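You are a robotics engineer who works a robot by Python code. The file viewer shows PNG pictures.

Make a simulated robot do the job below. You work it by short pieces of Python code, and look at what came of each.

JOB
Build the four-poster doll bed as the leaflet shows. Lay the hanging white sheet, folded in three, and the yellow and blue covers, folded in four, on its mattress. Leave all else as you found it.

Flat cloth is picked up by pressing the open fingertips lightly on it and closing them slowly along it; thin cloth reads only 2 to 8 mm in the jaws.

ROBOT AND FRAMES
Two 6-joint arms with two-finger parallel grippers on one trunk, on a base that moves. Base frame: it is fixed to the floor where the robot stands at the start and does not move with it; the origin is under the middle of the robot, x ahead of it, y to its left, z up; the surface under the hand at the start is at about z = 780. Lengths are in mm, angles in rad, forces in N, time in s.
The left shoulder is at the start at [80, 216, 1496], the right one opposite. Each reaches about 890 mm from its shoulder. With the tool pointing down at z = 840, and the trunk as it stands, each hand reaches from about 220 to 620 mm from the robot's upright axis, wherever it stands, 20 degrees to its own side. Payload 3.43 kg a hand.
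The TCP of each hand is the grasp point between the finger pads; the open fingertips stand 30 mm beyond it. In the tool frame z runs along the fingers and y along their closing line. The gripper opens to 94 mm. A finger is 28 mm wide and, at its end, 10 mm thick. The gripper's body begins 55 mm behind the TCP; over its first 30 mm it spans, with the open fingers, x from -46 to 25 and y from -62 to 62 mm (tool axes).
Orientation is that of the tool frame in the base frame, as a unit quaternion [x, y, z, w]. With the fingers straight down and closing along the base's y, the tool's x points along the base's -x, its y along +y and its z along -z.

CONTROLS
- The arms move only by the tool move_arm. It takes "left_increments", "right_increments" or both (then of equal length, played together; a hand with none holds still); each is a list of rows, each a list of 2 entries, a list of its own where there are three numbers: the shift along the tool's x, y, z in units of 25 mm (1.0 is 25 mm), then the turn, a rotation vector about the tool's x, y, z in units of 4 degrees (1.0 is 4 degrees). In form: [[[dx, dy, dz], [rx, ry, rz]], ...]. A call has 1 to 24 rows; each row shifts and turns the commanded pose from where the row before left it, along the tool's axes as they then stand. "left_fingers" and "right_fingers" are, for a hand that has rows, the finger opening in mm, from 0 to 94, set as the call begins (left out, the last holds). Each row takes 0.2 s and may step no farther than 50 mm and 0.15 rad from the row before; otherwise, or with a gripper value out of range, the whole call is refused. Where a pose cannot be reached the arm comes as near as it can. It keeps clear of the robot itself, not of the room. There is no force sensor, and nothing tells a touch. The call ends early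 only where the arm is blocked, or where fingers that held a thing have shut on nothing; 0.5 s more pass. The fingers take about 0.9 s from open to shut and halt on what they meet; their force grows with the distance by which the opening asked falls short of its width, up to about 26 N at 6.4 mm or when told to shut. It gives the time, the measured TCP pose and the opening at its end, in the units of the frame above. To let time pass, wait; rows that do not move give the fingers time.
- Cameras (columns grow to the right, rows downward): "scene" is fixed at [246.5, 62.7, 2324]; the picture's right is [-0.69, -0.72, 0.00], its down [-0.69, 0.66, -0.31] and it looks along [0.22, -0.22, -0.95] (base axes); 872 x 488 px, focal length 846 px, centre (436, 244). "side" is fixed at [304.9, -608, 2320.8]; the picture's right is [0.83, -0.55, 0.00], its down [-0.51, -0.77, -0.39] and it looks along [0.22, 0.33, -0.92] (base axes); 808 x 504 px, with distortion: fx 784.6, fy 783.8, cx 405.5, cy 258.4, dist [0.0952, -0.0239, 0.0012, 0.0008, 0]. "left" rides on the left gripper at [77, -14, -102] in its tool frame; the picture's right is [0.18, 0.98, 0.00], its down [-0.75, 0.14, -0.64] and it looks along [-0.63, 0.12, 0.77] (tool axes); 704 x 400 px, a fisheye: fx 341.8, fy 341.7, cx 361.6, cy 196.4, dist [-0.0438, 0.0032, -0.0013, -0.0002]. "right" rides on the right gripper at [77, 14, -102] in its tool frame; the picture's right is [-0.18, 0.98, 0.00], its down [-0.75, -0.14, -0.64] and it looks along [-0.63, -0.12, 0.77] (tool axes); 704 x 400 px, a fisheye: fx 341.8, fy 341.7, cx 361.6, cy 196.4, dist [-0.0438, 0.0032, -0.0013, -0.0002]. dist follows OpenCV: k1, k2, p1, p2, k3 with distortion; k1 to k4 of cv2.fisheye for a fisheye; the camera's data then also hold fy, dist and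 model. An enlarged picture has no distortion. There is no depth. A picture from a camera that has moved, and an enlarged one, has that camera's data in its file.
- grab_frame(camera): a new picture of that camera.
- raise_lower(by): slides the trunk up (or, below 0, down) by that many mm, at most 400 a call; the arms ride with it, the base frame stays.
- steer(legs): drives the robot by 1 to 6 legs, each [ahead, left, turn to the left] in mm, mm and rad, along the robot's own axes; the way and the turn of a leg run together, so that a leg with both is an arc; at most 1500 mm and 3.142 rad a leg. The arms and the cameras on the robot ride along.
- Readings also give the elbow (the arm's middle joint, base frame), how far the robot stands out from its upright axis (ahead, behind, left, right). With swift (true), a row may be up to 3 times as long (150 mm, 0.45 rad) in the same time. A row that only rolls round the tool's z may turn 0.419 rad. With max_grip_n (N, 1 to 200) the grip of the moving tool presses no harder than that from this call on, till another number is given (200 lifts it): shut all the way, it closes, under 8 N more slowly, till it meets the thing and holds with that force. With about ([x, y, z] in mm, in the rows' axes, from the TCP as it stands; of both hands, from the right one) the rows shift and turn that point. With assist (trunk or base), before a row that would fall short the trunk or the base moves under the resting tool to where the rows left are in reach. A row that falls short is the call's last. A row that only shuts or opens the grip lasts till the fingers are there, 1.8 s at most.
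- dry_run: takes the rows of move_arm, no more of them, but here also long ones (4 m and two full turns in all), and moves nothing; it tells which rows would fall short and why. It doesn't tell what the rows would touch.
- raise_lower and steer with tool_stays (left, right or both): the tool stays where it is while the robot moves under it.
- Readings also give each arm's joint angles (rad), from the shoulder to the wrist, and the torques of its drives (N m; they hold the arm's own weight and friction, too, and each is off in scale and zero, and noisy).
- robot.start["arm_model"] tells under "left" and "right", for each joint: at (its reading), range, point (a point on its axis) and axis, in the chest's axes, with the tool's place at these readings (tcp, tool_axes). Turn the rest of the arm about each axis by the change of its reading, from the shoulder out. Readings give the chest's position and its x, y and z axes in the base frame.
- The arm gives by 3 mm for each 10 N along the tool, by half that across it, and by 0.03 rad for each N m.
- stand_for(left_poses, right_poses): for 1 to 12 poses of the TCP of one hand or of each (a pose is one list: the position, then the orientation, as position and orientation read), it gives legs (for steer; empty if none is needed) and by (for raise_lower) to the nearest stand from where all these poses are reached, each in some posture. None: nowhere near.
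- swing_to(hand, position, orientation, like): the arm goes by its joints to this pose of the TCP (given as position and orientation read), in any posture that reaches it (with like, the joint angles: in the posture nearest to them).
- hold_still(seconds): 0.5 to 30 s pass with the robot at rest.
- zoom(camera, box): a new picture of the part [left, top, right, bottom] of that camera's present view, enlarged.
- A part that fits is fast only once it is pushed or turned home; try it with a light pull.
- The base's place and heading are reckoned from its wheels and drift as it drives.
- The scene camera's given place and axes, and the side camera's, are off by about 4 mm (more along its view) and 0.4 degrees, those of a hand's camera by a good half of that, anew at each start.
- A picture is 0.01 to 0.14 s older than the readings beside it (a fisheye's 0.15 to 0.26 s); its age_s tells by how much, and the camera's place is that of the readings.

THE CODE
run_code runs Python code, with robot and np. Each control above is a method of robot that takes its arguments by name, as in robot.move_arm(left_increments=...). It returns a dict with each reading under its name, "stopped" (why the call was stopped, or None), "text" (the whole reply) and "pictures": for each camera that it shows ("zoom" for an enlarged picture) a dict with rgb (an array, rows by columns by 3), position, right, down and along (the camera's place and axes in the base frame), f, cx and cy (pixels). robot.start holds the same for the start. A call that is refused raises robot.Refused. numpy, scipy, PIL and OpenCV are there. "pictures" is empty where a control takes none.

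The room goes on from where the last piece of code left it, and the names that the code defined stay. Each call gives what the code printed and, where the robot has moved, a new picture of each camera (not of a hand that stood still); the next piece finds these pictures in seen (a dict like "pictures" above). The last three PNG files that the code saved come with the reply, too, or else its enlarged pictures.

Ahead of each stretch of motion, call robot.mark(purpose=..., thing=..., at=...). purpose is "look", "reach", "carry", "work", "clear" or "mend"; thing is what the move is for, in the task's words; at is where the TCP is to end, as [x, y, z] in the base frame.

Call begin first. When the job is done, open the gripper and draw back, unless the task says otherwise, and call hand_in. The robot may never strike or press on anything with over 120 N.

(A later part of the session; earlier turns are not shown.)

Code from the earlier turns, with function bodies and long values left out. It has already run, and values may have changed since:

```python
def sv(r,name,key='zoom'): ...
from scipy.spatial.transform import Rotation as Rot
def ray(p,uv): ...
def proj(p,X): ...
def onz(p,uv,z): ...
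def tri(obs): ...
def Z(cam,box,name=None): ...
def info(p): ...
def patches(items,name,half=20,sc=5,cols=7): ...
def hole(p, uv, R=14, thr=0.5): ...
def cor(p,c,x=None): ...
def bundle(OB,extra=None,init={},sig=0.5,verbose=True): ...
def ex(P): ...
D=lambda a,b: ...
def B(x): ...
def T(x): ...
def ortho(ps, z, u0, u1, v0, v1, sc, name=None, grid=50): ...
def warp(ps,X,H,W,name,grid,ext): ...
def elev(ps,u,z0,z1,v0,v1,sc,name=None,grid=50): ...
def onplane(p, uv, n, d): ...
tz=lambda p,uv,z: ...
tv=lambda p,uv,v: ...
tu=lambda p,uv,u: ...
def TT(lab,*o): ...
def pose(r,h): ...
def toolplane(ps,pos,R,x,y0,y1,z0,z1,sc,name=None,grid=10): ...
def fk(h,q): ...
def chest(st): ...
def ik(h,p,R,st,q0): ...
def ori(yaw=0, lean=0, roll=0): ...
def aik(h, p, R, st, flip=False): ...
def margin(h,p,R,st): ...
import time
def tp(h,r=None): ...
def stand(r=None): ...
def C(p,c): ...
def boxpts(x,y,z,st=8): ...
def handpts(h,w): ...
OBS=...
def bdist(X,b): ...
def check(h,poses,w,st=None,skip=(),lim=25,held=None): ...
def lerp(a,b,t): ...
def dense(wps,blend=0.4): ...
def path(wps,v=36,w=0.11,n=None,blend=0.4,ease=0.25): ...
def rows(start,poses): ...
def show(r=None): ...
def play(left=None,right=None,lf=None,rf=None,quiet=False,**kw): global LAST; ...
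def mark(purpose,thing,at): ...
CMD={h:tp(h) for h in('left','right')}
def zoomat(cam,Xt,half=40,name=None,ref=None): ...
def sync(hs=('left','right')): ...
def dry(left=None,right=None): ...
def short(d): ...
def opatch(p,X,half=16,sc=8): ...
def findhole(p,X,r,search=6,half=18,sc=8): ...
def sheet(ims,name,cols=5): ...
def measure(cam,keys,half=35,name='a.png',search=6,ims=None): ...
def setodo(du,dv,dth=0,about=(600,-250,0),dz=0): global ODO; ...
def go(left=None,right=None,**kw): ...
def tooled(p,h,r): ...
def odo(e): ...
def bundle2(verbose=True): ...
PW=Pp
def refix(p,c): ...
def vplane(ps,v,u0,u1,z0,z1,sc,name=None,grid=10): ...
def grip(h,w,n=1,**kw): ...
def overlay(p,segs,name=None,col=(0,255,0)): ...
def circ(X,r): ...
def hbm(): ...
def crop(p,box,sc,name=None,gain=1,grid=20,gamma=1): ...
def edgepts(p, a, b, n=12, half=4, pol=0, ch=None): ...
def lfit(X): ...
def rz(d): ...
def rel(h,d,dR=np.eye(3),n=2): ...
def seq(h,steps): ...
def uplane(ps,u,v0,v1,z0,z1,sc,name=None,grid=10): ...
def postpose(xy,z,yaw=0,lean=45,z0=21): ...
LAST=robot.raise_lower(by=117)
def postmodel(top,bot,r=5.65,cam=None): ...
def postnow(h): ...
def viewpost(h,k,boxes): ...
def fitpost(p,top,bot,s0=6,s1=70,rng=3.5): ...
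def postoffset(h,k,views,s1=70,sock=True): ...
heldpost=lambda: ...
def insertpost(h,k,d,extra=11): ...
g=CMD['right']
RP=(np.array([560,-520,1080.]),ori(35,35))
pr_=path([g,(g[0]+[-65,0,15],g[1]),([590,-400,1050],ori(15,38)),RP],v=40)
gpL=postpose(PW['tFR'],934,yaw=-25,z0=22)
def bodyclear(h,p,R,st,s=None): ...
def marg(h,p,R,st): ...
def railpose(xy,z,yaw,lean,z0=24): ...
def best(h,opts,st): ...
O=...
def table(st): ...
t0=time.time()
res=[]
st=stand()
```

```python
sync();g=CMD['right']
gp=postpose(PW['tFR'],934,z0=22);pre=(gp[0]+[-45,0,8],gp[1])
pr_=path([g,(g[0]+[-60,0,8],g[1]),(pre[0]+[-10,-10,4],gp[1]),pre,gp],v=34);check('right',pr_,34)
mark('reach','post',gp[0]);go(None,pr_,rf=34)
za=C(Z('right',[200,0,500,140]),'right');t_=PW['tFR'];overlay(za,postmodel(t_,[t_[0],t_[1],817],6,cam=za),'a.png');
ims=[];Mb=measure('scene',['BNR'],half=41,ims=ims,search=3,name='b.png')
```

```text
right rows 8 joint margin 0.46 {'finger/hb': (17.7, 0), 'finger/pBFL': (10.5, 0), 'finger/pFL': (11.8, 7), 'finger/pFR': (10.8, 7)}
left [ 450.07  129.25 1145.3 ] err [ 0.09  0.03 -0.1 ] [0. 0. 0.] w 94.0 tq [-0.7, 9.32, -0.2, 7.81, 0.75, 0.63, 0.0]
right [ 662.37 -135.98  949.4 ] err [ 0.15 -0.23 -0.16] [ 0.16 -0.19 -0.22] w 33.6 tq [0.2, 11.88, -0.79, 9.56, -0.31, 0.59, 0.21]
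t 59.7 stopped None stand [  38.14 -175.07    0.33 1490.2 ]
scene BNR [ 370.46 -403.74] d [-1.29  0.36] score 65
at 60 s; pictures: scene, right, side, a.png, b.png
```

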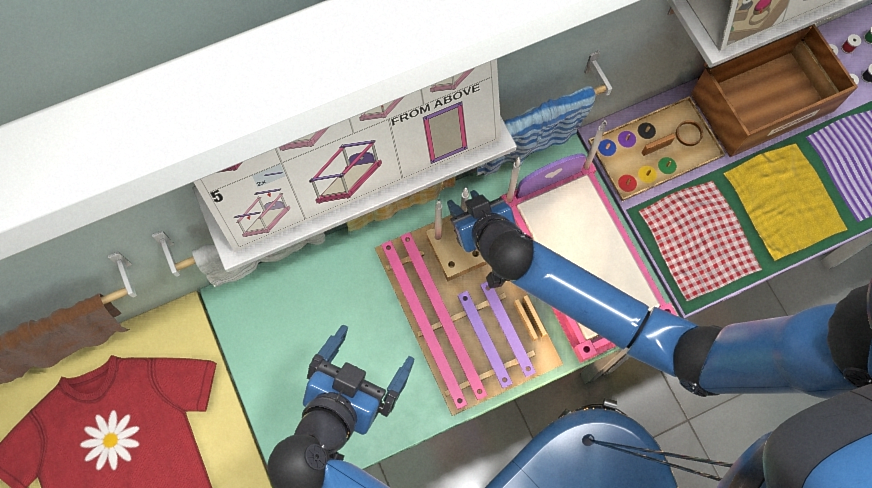

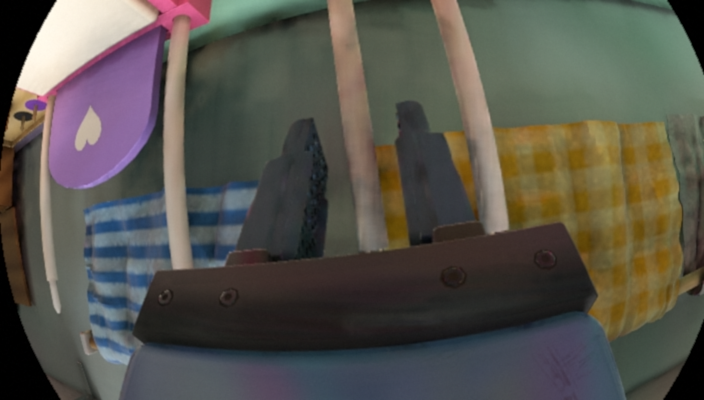

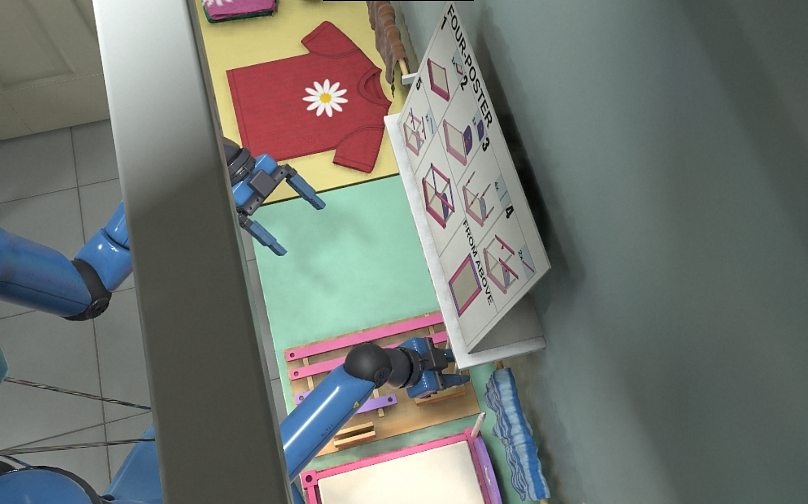

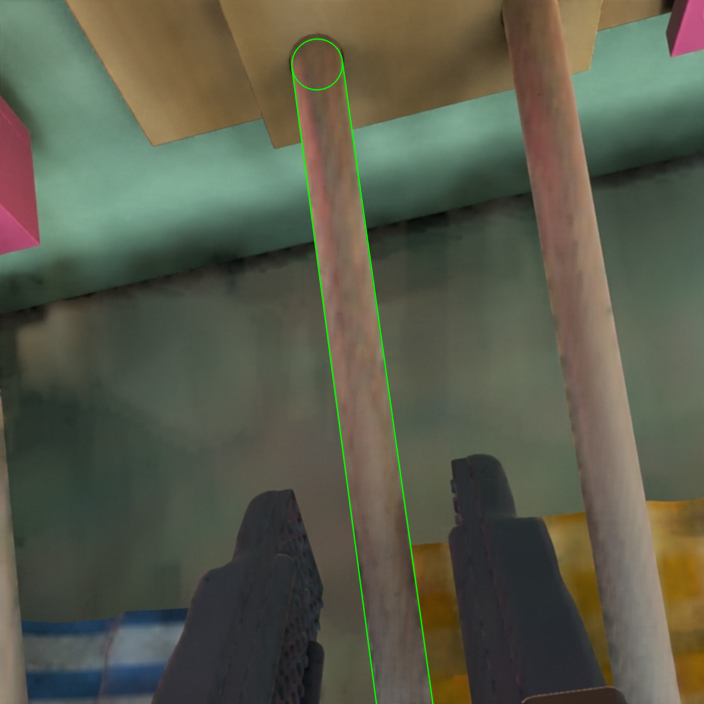

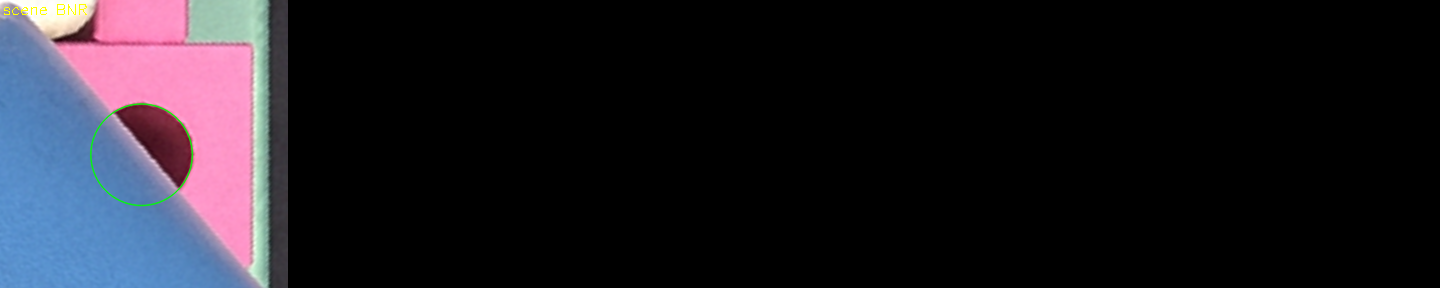

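```python
PW['BNR'][:2]=(370.5,-403.75)
grip('right',0,quiet=True);sync(['right'])
PG=tp('right');t_=PW['tFR'];print(PG[0],LAST['right_gripper_width'])
POST=[(np.array(x)-PG[0])@PG[1] for x in(t_,[t_[0],t_[1],785])]
del OBS['pFR']
def posthover(k,yaw,g,zb=839):
    R=rz(yaw)@g[1];return np.r_[PW[k][:2],zb]-R@POST[1],R
g=CMD['right'];hov=posthover('BNR',-30,g)
pr_=path([g,(g[0]+[0,0,76],g[1]),([520,-215,1030],rz(-15)@g[1]),(hov[0]+[12,12,26],hov[1]),hov],v=38,blend=0.3);check('right',pr_,11,held=heldpost())
mark('carry','post',hov[0]);go(None,pr_)
vs=viewpost('right','BNR',[('right',[160,0,480,10]),('scene',None)])
d,t=postoffset('right','BNR',vs,s1=50)
```

```text
[ 663.1  -135.94  949.3 ] 10.6
right rows 17 joint margin 0.20 {'held/table': (11.4, 0), 'held/board': (6.4, 0), 'held/block': (-17.7, 0), 'finger/pFL': (23.5, 2), 'held/bed': (3.8, 16)}
left [ 449.95  129.31 1145.4 ] err [-0.03  0.09  0.  ] [0. 0. 0.] w 94.0 tq [-1.07, 9.26, -0.12, 7.84, 0.74, 0.66, 0.01]
right [ 358.   -397.02 1004.1 ] err [ 0.31 -0.45  0.8 ] [0.21 0.1  0.17] w 10.6 tq [0.95, -8.18, -0.74, 8.95, -0.53, 0.11, 0.16]
t 64.4 stopped None stand [  37.89 -174.95    0.33 1490.2 ]
top [ 370.93 -404.36 1058.94] bot [ 370.56 -403.54  839.75] socket [ 370.5  -403.75  824.3 ]
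 n [-0.59 -0.81 -0.  ] score 1.45 off -0.25 slope -0.002 r 5.9 socket d [-0.87 -0.56] s 108 need 1.42
 n [-0.96 -0.28  0.  ] score 0.85 off -1.25 slope -0.002 r 6.0 socket d [-0.1  -0.03] s 114 need 1.46
shift [-1.29 -0.82] lean (deg, toward u,v) [ 0.2  -0.15]
at 64 s; pictures: scene, right, side, a.png, b.png
```

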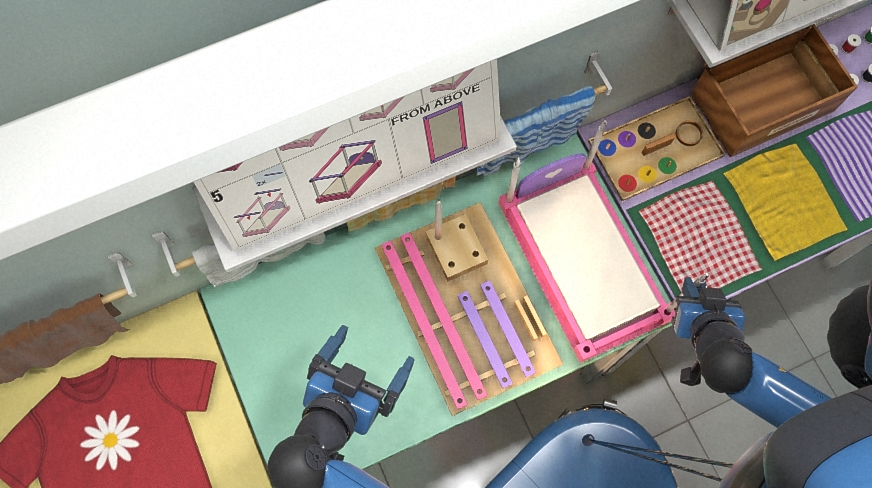

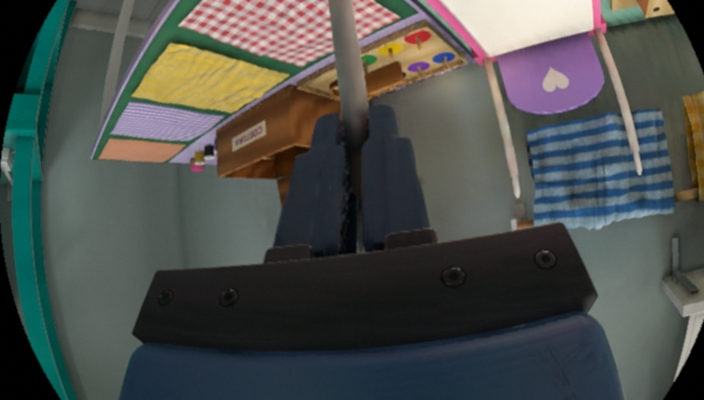

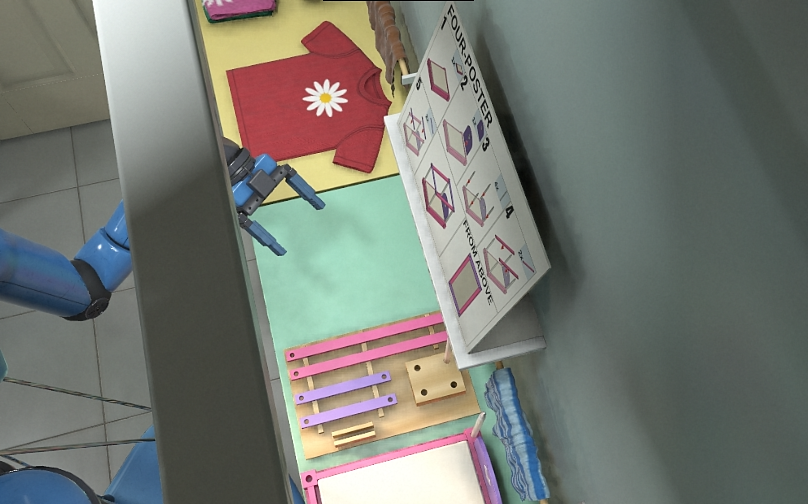

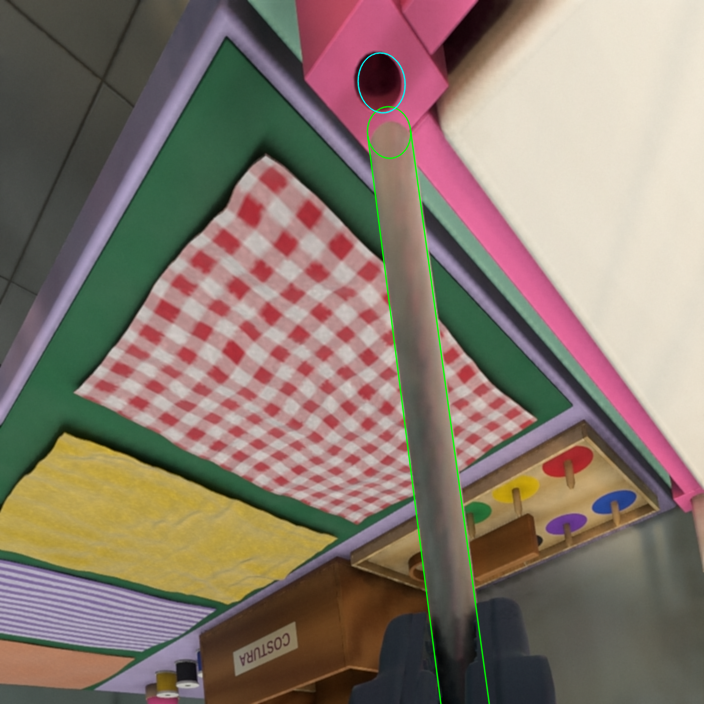

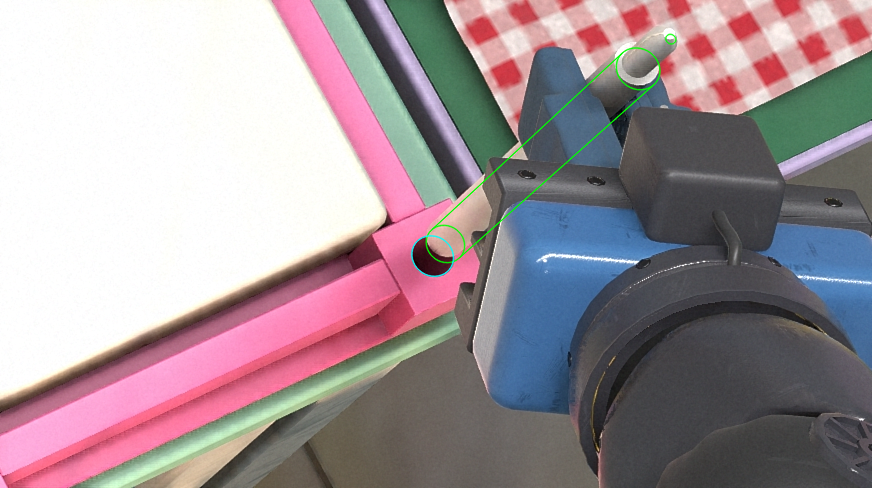

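```python
ok=insertpost('right','BNR',d,extra=10)
vs=viewpost('right','BNR',[('scene',None)])
```

```text
tip 1035.3052100221223 give 2.905210022122219
left [ 448.36  130.24 1145.4 ] err [-1.62  1.03  0.  ] [-0.06 -0.04 -0.19] w 94.0 tq [-0.78, 9.09, -0.27, 7.98, 0.72, 0.61, 0.04]
right [ 356.96 -396.75  956.4 ] err [0.55 0.64 8.64] [-0.56 -1.02  0.31] w 10.6 tq [0.45, -9.88, -0.77, -2.08, 2.91, -0.53, 0.29]
t 68.4 stopped None stand [  35.79 -173.77    0.33 1490.3 ]
tip [ 368.82 -403.32 1011.58]
top [ 368.82 -403.32 1011.58] bot [ 372.74 -405.45  792.43] socket [ 370.5  -403.75  824.3 ]
at 68 s; pictures: scene, right, side, a.png
```

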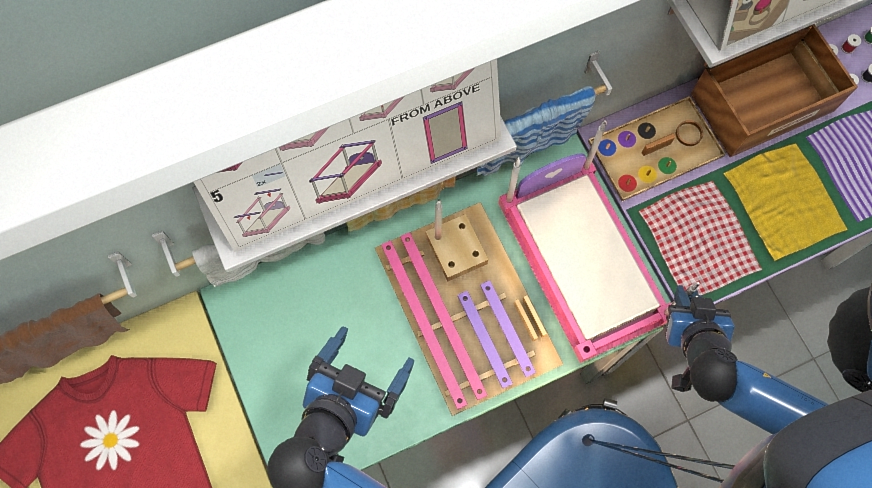

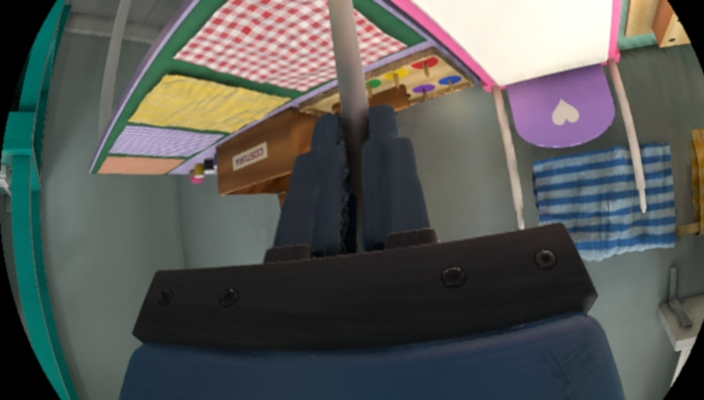

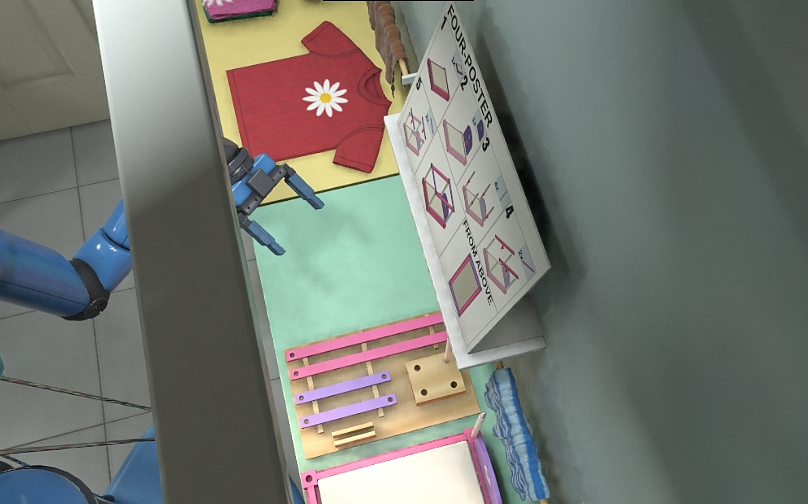

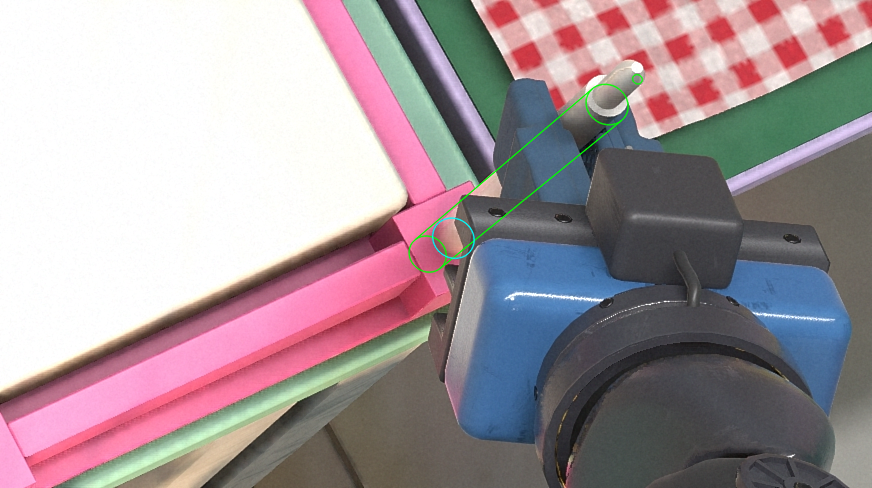

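```python
go(None,seq('right',[([0,0,10.2],3)]));print(postnow('right'))
OBS['pBNR']=((364.5,376.5),(-410,-398),(795,1014))
mark('clear','post',CMD['right'][0]+[-35,25,20])
grip('right',34,quiet=True);sync()
g=CMD['right']
gp=postpose(PW['tFL'],934,z0=22);pre=(gp[0]+[-45,0,8],gp[1])
pr_=path([g,(g[0]+rz(-30)@[-42,0,22],g[1]),([385,-285,985],ori(-25,42)),([560,-105,965],ori(0,45)),pre,gp],v=40);check('right',pr_,34)
print(short(dry(None,pr_)))
```

```text
left [ 450.67  129.35 1145.5 ] err [0.69 0.13 0.1 ] [-0.02  0.11 -0.16] w 94.0 tq [-0.87, 9.37, -0.04, 7.7, 0.74, 0.71, -0.04]
right [ 357.73 -398.07  957.6 ] err [ 1.33 -0.68 -0.36] [ 0.13 -0.36  0.3 ] w 10.6 tq [1.64, -9.29, -0.72, 8.86, -0.92, -0.49, 0.09]
t 69.3 stopped None stand [  38.77 -175.06    0.33 1490.  ]
[array([ 370.23, -405.3 , 1012.55]), array([ 371.62, -404.81,  793.37])]
right rows 16 joint margin 0.28 {'finger/pBNR': (6.7, 0), 'finger/pFL': (10.8, 14)}
every row is in reach
at 70 s; pictures: scene, right, side
```

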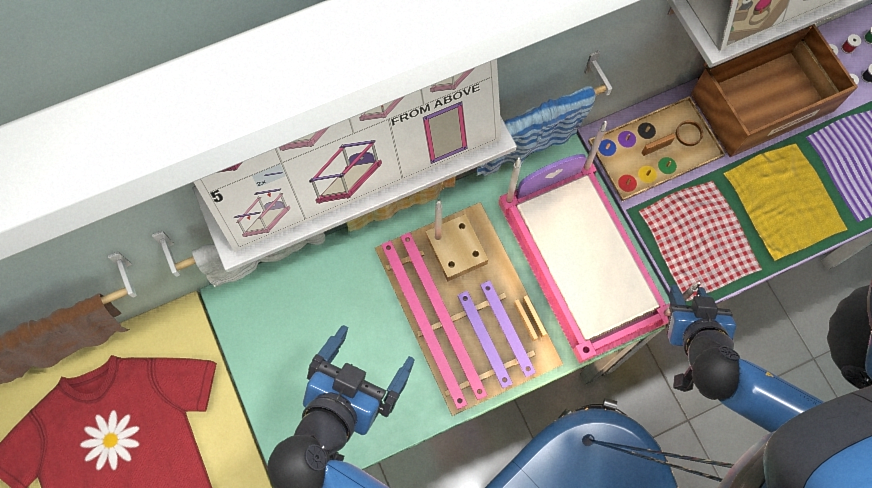

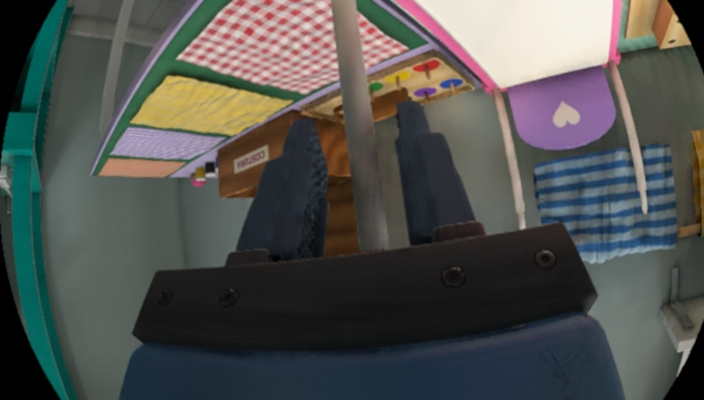

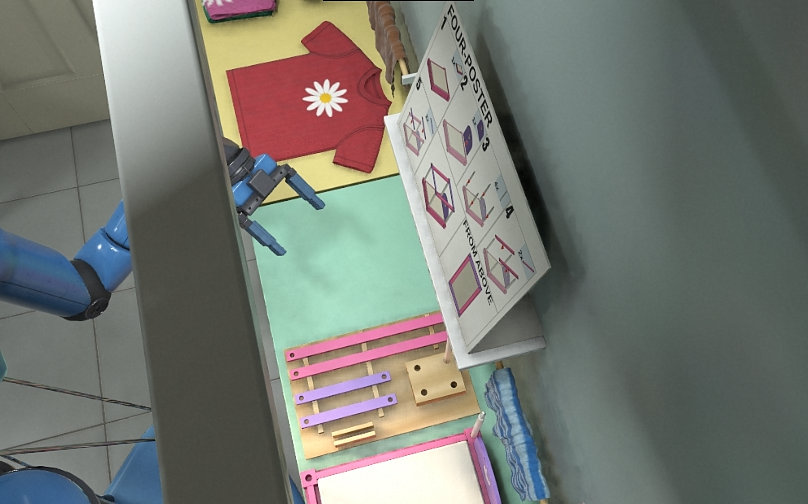

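```python
ims=[];Mb=measure('scene',['BNL'],half=41,ims=ims,search=4,name='b.png')+measure('side',['BNL'],half=42,ims=ims,search=4,name='b.png')
PW['BNL']=np.mean([tz(C(m[1],m[0]),m[3],824.3)[0] for m in Mb],0);print(PW['BNL'])
mark('reach','post',gp[0]);go(None,pr_)
za=C(Z('right',[200,0,500,140]),'right');t_=PW['tFL'];overlay(za,postmodel(t_,[t_[0],t_[1],817],6,cam=za),'a.png');
```

```text
scene BNL [ 370.53 -236.57] d [-1.66  1.76] score 111
side BNL [ 370.52 -236.48] d [-1.67  1.85] score 116
[ 370.53 -236.52  824.3 ]
left [ 450.32  129.44 1145.2 ] err [ 0.53  0.29 -0.4 ] [-0.08  0.08  0.01] w 94.0 tq [-0.88, 9.73, -0.28, 7.59, 0.76, 0.64, 0.02]
right [664.31 -86.44 949.7 ] err [ 2.41 -0.63  0.14] [-0.05  0.14 -0.16] w 33.6 tq [0.35, 14.03, -0.8, 9.42, -0.51, 0.41, 0.27]
t 73.8 stopped None stand [  38.39 -174.88    0.33 1490.2 ]
at 74 s; pictures: scene, right, side, b.png, a.png
```

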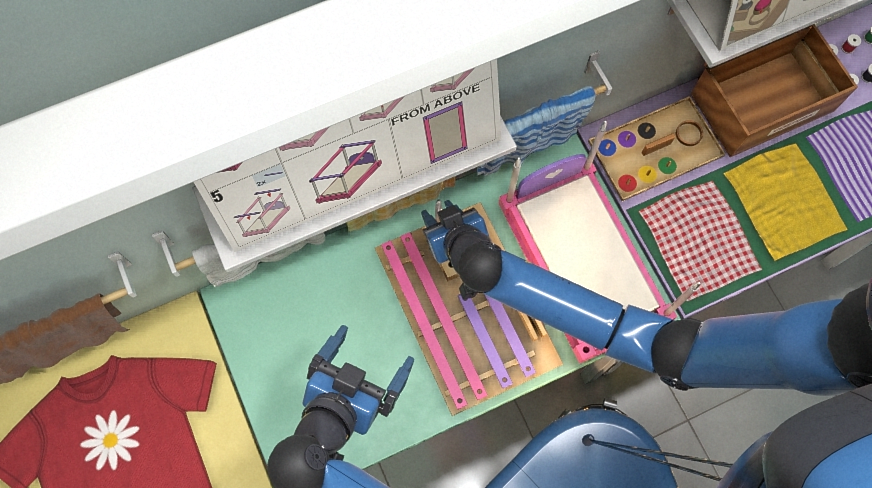

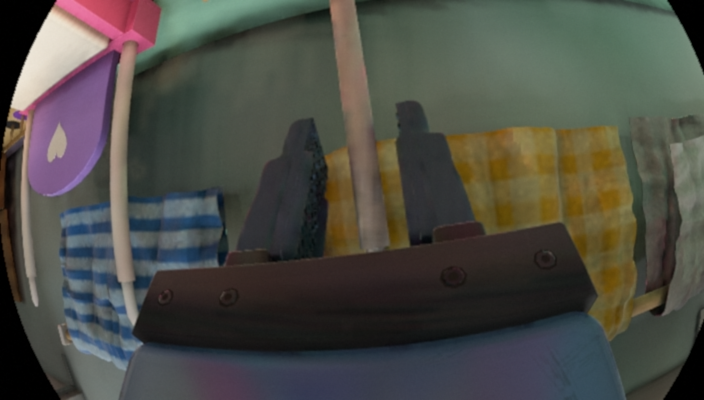

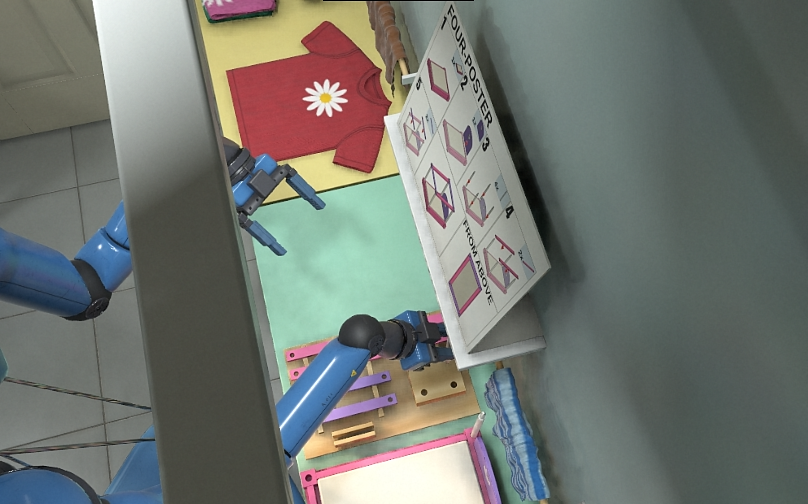

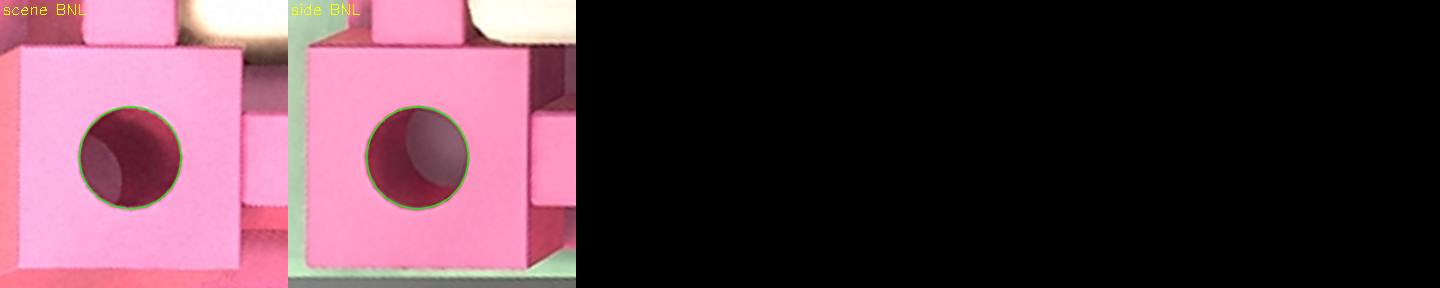

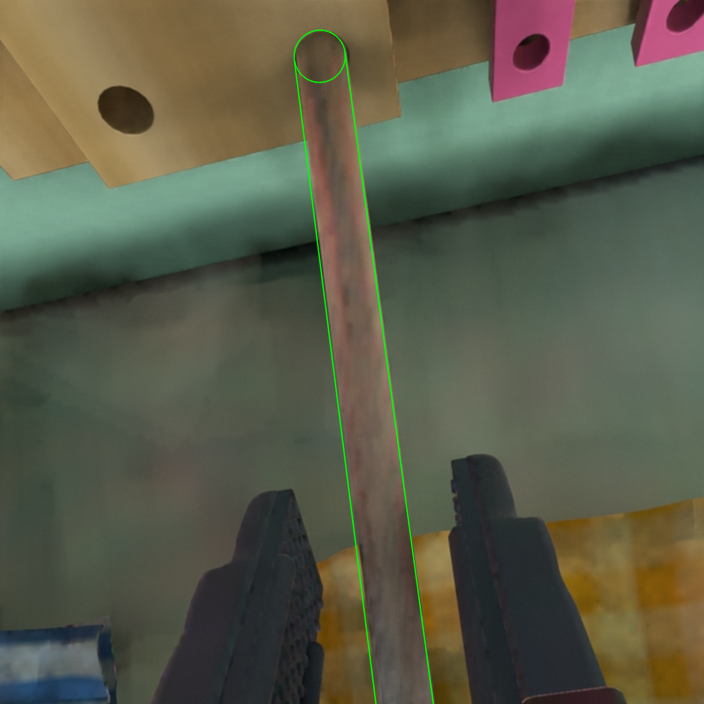

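```python
sync(['right'])
play(right=[gp],rf=0,quiet=True);grip('right',0,quiet=True);sync(['right'])
PG=tp('right');t_=PW['tFL'];print(PG[0],LAST['right_gripper_width'])
POST=[(np.array(x)-PG[0])@PG[1] for x in(t_,[t_[0],t_[1],785])]
del OBS['pFL']
g=CMD['right'];hov=posthover('BNL',-8,g)
pr_=path([g,(g[0]+[0,0,76],g[1]),(hov[0]+[40,14,26],hov[1]),hov],v=38,blend=0.3);check('right',pr_,11,held=heldpost())
mark('carry','post',hov[0]);go(None,pr_)
vs=viewpost('right','BNL',[('right',[160,0,480,10]),('scene',None),('side',None)])
d,t=postoffset('right','BNL',vs[:2],s1=40);d2,t=postoffset('right','BNL',vs[::2],s1=40)
```

```text
[660.94 -85.27 949.5 ] 10.6
right rows 14 joint margin 0.31 {'held/table': (12.6, 0), 'held/board': (7.6, 0), 'held/block': (-18.8, 0), 'held/bed': (3.8, 13)}
left [ 449.88  129.18 1145.4 ] err [ 0.09  0.03 -0.2 ] [-0.06 -0.03  0.17] w 94.0 tq [-1.1, 9.2, 0.03, 8.01, 0.75, 0.64, 0.01]
right [ 354.06 -235.46 1002.1 ] err [-0.2  -1.78 -1.4 ] [ 0.22 -0.49  0.23] w 10.6 tq [0.65, -3.25, -0.79, 8.28, -0.73, -0.17, 0.19]
t 78.2 stopped None stand [  37.86 -175.17    0.33 1490.2 ]
top [ 369.87 -238.44 1056.92] bot [ 371.75 -237.61  837.74] socket [ 370.53 -236.52  824.3 ]
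 n [-0.25 -0.97 -0.01] score 1.54 off -0.35 slope -0.004 r 5.9 socket d [-1.73 -0.18] s 102 need 0.20
 n [-0.94 -0.35 -0.01] score 1.27 off -1.65 slope -0.002 r 6.0 socket d [ 0.05 -0.08] s 110 need 2.39
shift [-2.75  0.49] lean (deg, toward u,v) [-0.45  0.01]
 n [-0.25 -0.97 -0.01] score 1.54 off -0.35 slope -0.004 r 5.9 socket d [-1.73 -0.18] s 102 need 0.20
 n [0.87 0.49 0.01] score 1.06 off 1.45 slope 0.016 r 6.0 socket d [-0.08 -0.01] s 62 need -2.06
shift [-2.61  0.46] lean (deg, toward u,v) [ 0.58 -0.25]
at 78 s; pictures: scene, right, side, a.png, b.png, c.png
```

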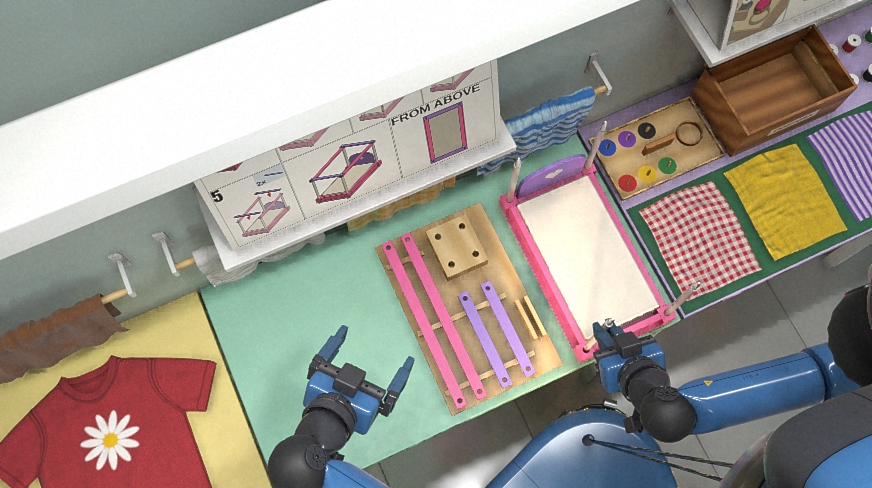

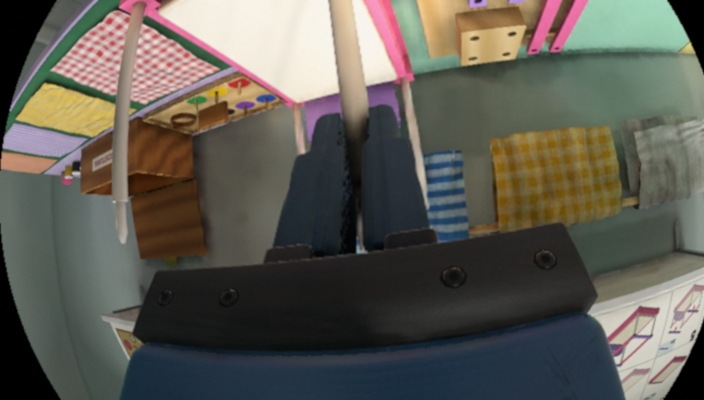

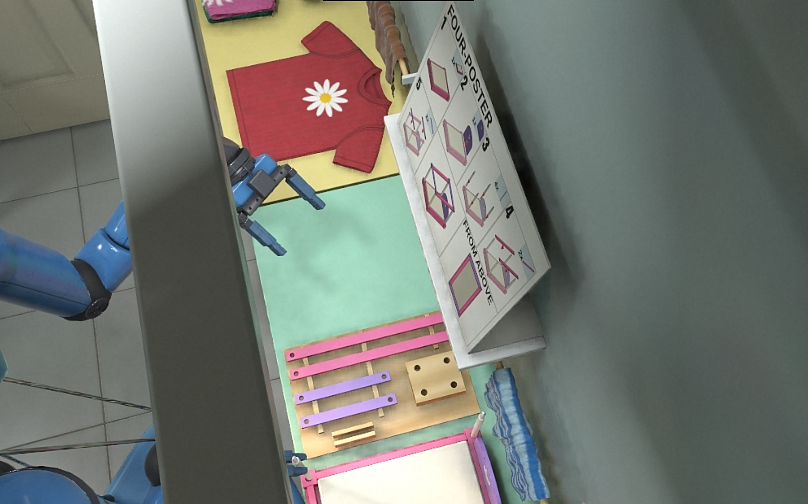

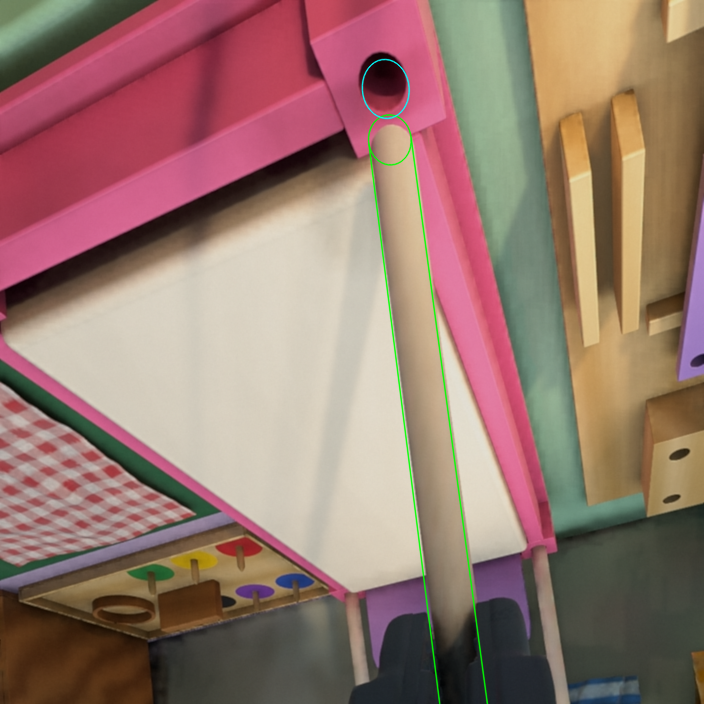

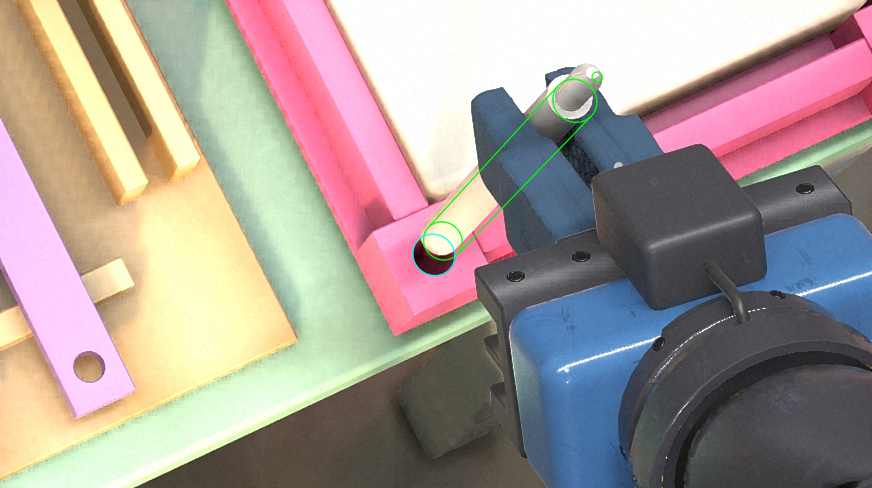

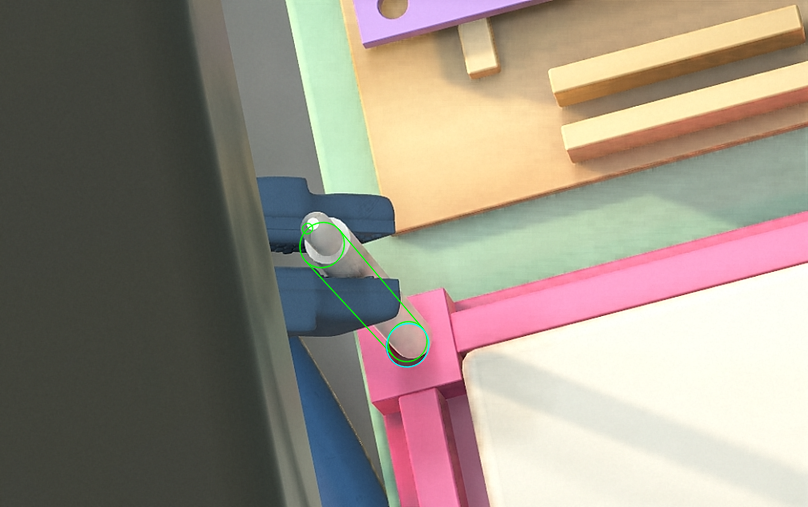

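```python
ry=lambda d:Rot.from_euler('y',d,degrees=True).as_matrix()
rx=lambda d:Rot.from_euler('x',d,degrees=True).as_matrix()
go(None,seq('right',[([-1.4,0.47,-8],2,ry(0.45))]))
vs=viewpost('right','BNL',[('right',[160,0,480,10]),('scene',None)])
d,t=postoffset('right','BNL',vs[:2],s1=40)
```

```text
left [ 449.98  129.22 1145.4 ] err [ 0.19  0.07 -0.2 ] [-0.06 -0.03  0.17] w 94.0 tq [-1.02, 9.57, -0.03, 7.83, 0.78, 0.66, 0.03]
right [ 352.85 -235.04  993.9 ] err [-0.   -1.82 -1.6 ] [ 0.32 -0.42  0.17] w 10.6 tq [0.85, -3.34, -0.69, 8.79, -0.78, 0.02, 0.2]
t 78.8 stopped None stand [  37.95 -175.14    0.33 1490.2 ]
top [ 369.16 -238.12 1048.57] bot [ 369.04 -236.91  829.38] socket [ 370.53 -236.52  824.3 ]
 n [-0.25 -0.97 -0.01] score 1.47 off -0.55 slope -0.004 r 6.0 socket d [-0.99  0.32] s 46 need -0.26
 n [-0.93 -0.38 -0.  ] score 1.22 off -1.55 slope -0.002 r 6.0 socket d [-0.03 -0.01] s 94 need 0.06
shift [-0.19  0.32] lean (deg, toward u,v) [ 0.06 -0.09]
at 79 s; pictures: scene, right, side, a.png, b.png
```

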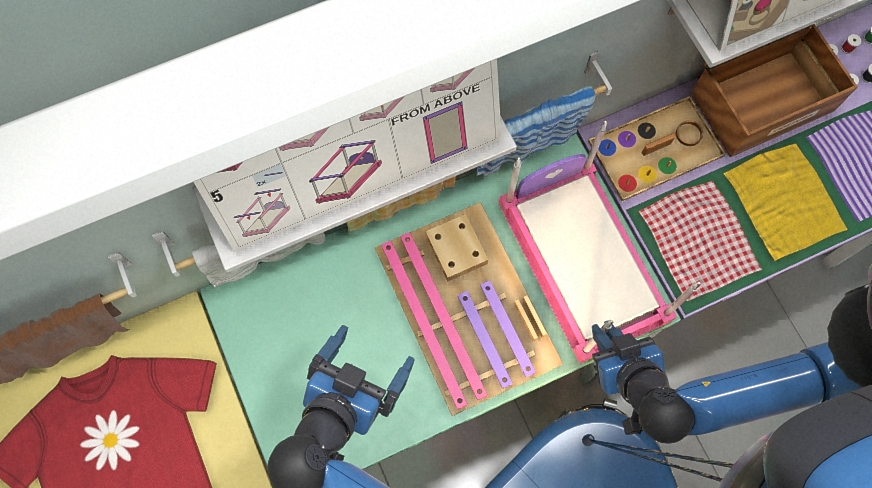

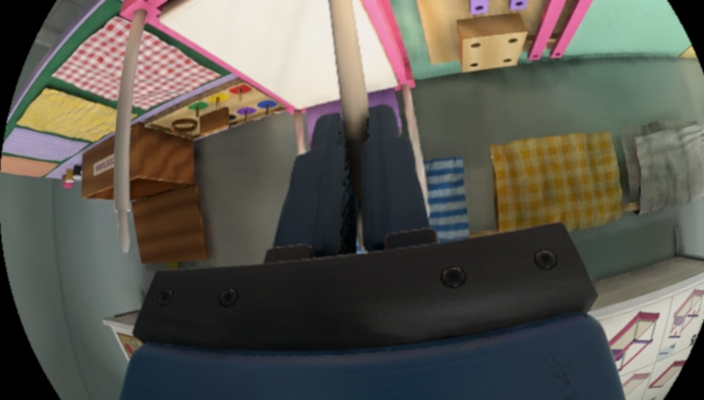

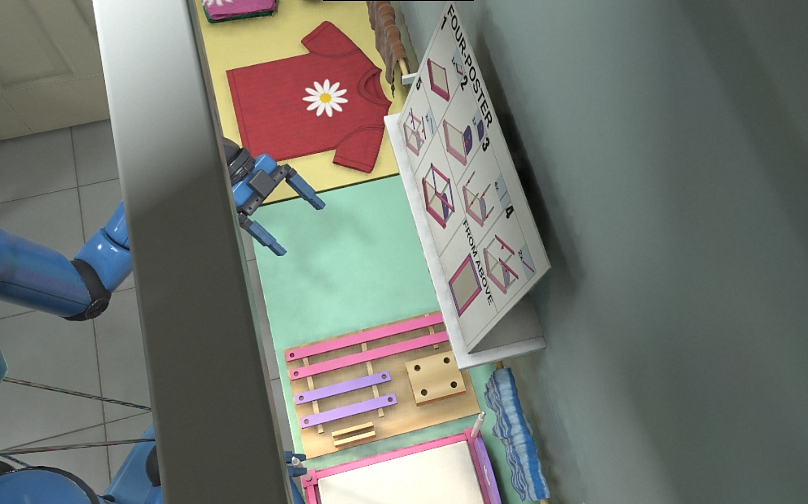

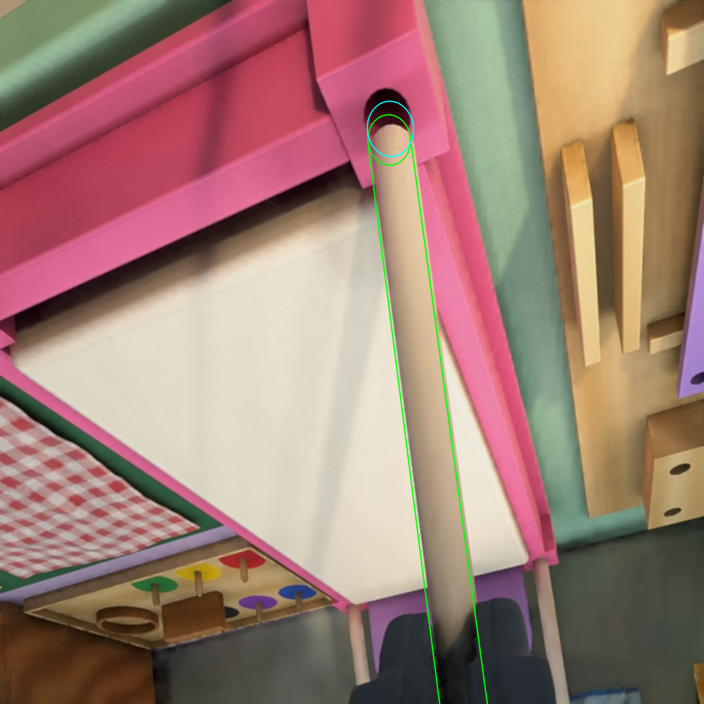

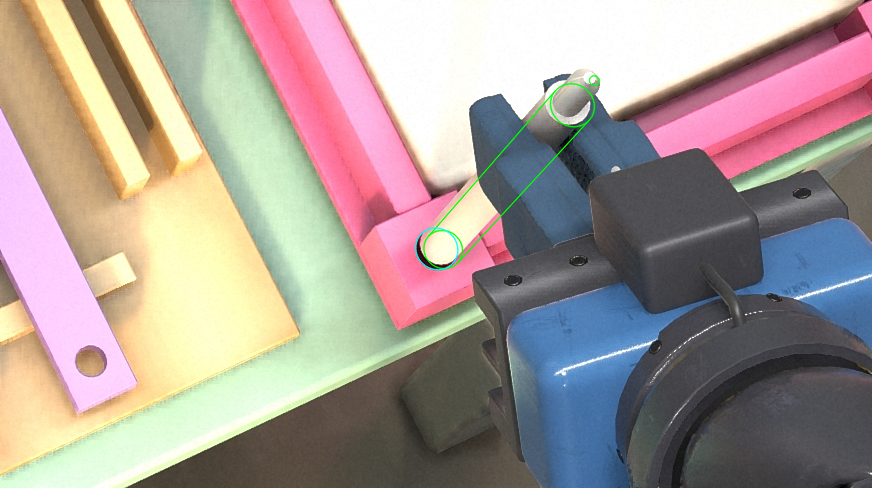

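```python
ok=insertpost('right','BNL',[-0.2,0.15],extra=10)
vs=viewpost('right','BNL',[('scene',None)])
```

```text
tip 1035.887743650822 give 3.4877436508218125
left [ 448.37  129.29 1145.7 ] err [-1.42  0.14  0.1 ] [-0.01 -0.05  0.09] w 94.0 tq [-0.65, 8.84, -0.08, 7.88, 0.73, 0.6, 0.06]
right [ 351.76 -233.72  956.5 ] err [-0.89 -0.65  6.17] [ 0.1  -1.47  0.03] w 10.6 tq [-0.26, -5.11, -0.77, 0.27, 3.71, 0.73, 0.39]
t 82.1 stopped None stand [  35.8  -175.03    0.33 1490.4 ]
tip [ 367.06 -236.64 1011.47]
top [ 367.06 -236.64 1011.47] bot [ 370.95 -236.26  792.31] socket [ 370.53 -236.52  824.3 ]
at 82 s; pictures: scene, right, side, a.png
```

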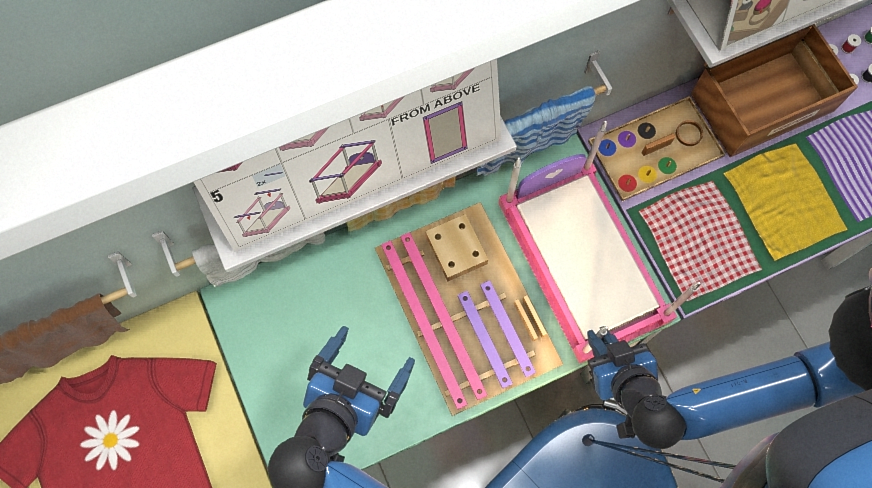

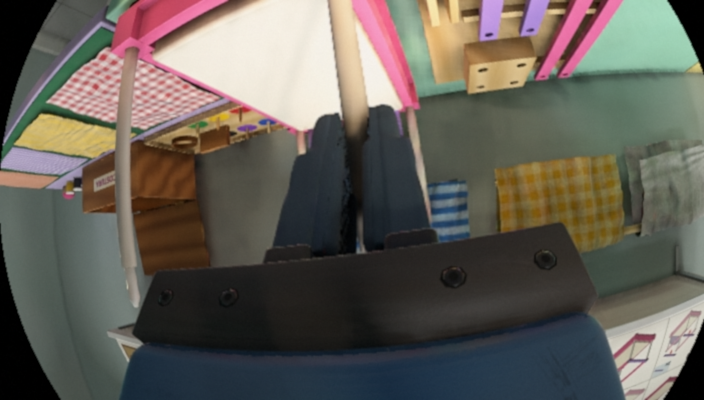

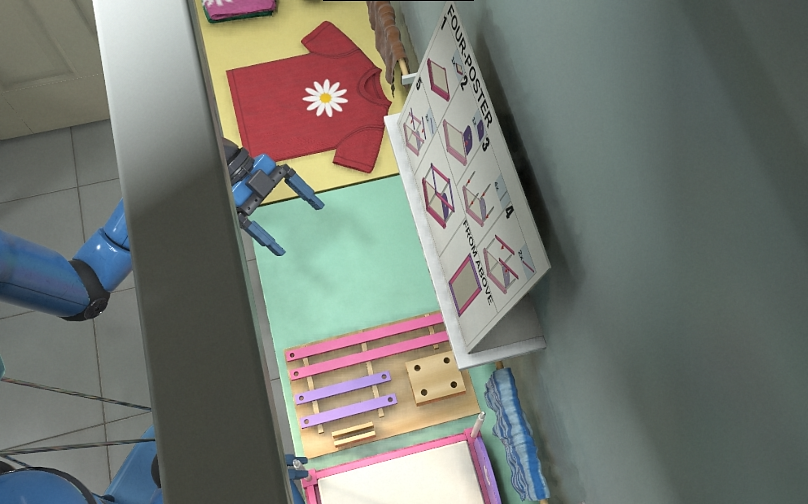

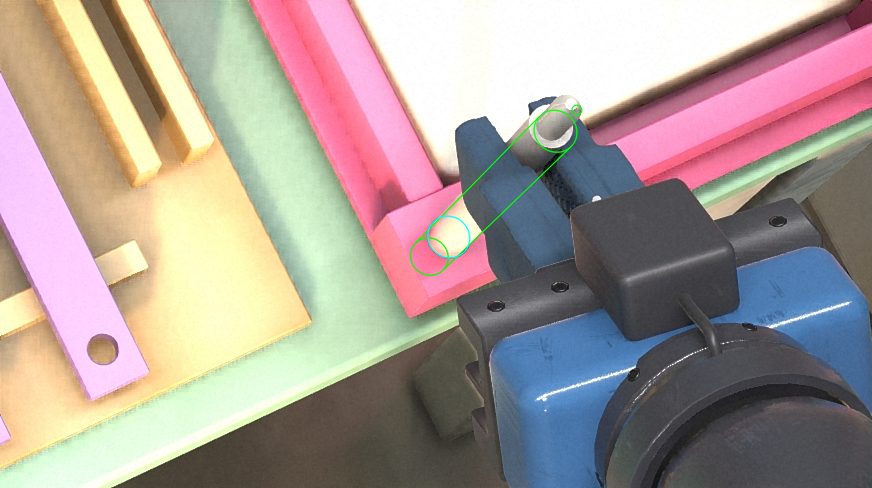

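```python
go(None,seq('right',[([0,0,9.6],3)]));print(postnow('right'))
OBS['pBNL']=((364.5,376.5),(-242.5,-230.5),(795,1014))
mark('clear','post',CMD['right'][0]+[-35,5,20])
grip('right',34,quiet=True);sync()
g=CMD['right']
cB=(PW['pBn']+PW['pBf'])/2;gp=railpose(cB[:2]+[9,0],799.2,0,22,24);pre=(gp[0]+[0,0,38],gp[1])
pr_=path([g,(g[0]+rz(-8)@[-30,0,36],ori(-8,40)),([372,-130,985],ori(-5,32)),(gp[0]+[-20,-5,90],gp[1]),pre],v=38);check('right',pr_,34)
print(short(dry(None,pr_)))
```

```text
left [ 450.52  129.19 1145.5 ] err [ 0.73  0.04 -0.1 ] [-0.08  0.08  0.01] w 94.0 tq [-0.89, 9.56, -0.37, 8.0, 0.74, 0.61, 0.02]
right [ 353.92 -234.77  957.6 ] err [ 1.27 -1.7  -2.33] [ 0.18 -0.54  0.25] w 10.6 tq [0.98, -3.12, -0.69, 9.4, -1.06, 0.18, 0.25]
t 83.0 stopped None stand [  38.71 -175.19    0.33 1489.9 ]
[array([ 370.12, -237.7 , 1012.31]), array([ 370.46, -237.02,  793.12])]
right rows 13 joint margin 0.36 {'finger/pBNL': (4.4, 2), 'finger/pinkA': (22.9, 12), 'finger/pinkB': (23.8, 12)}
right hand would fall short: row 2 (row 2: the arm would meet the robot's body; short by 20.0 mm and 0.035 rad; another posture of the arm reaches the last pose; with assist the robot looks for a place from which the rows are in reach)
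at 84 s; pictures: scene, right, side
```

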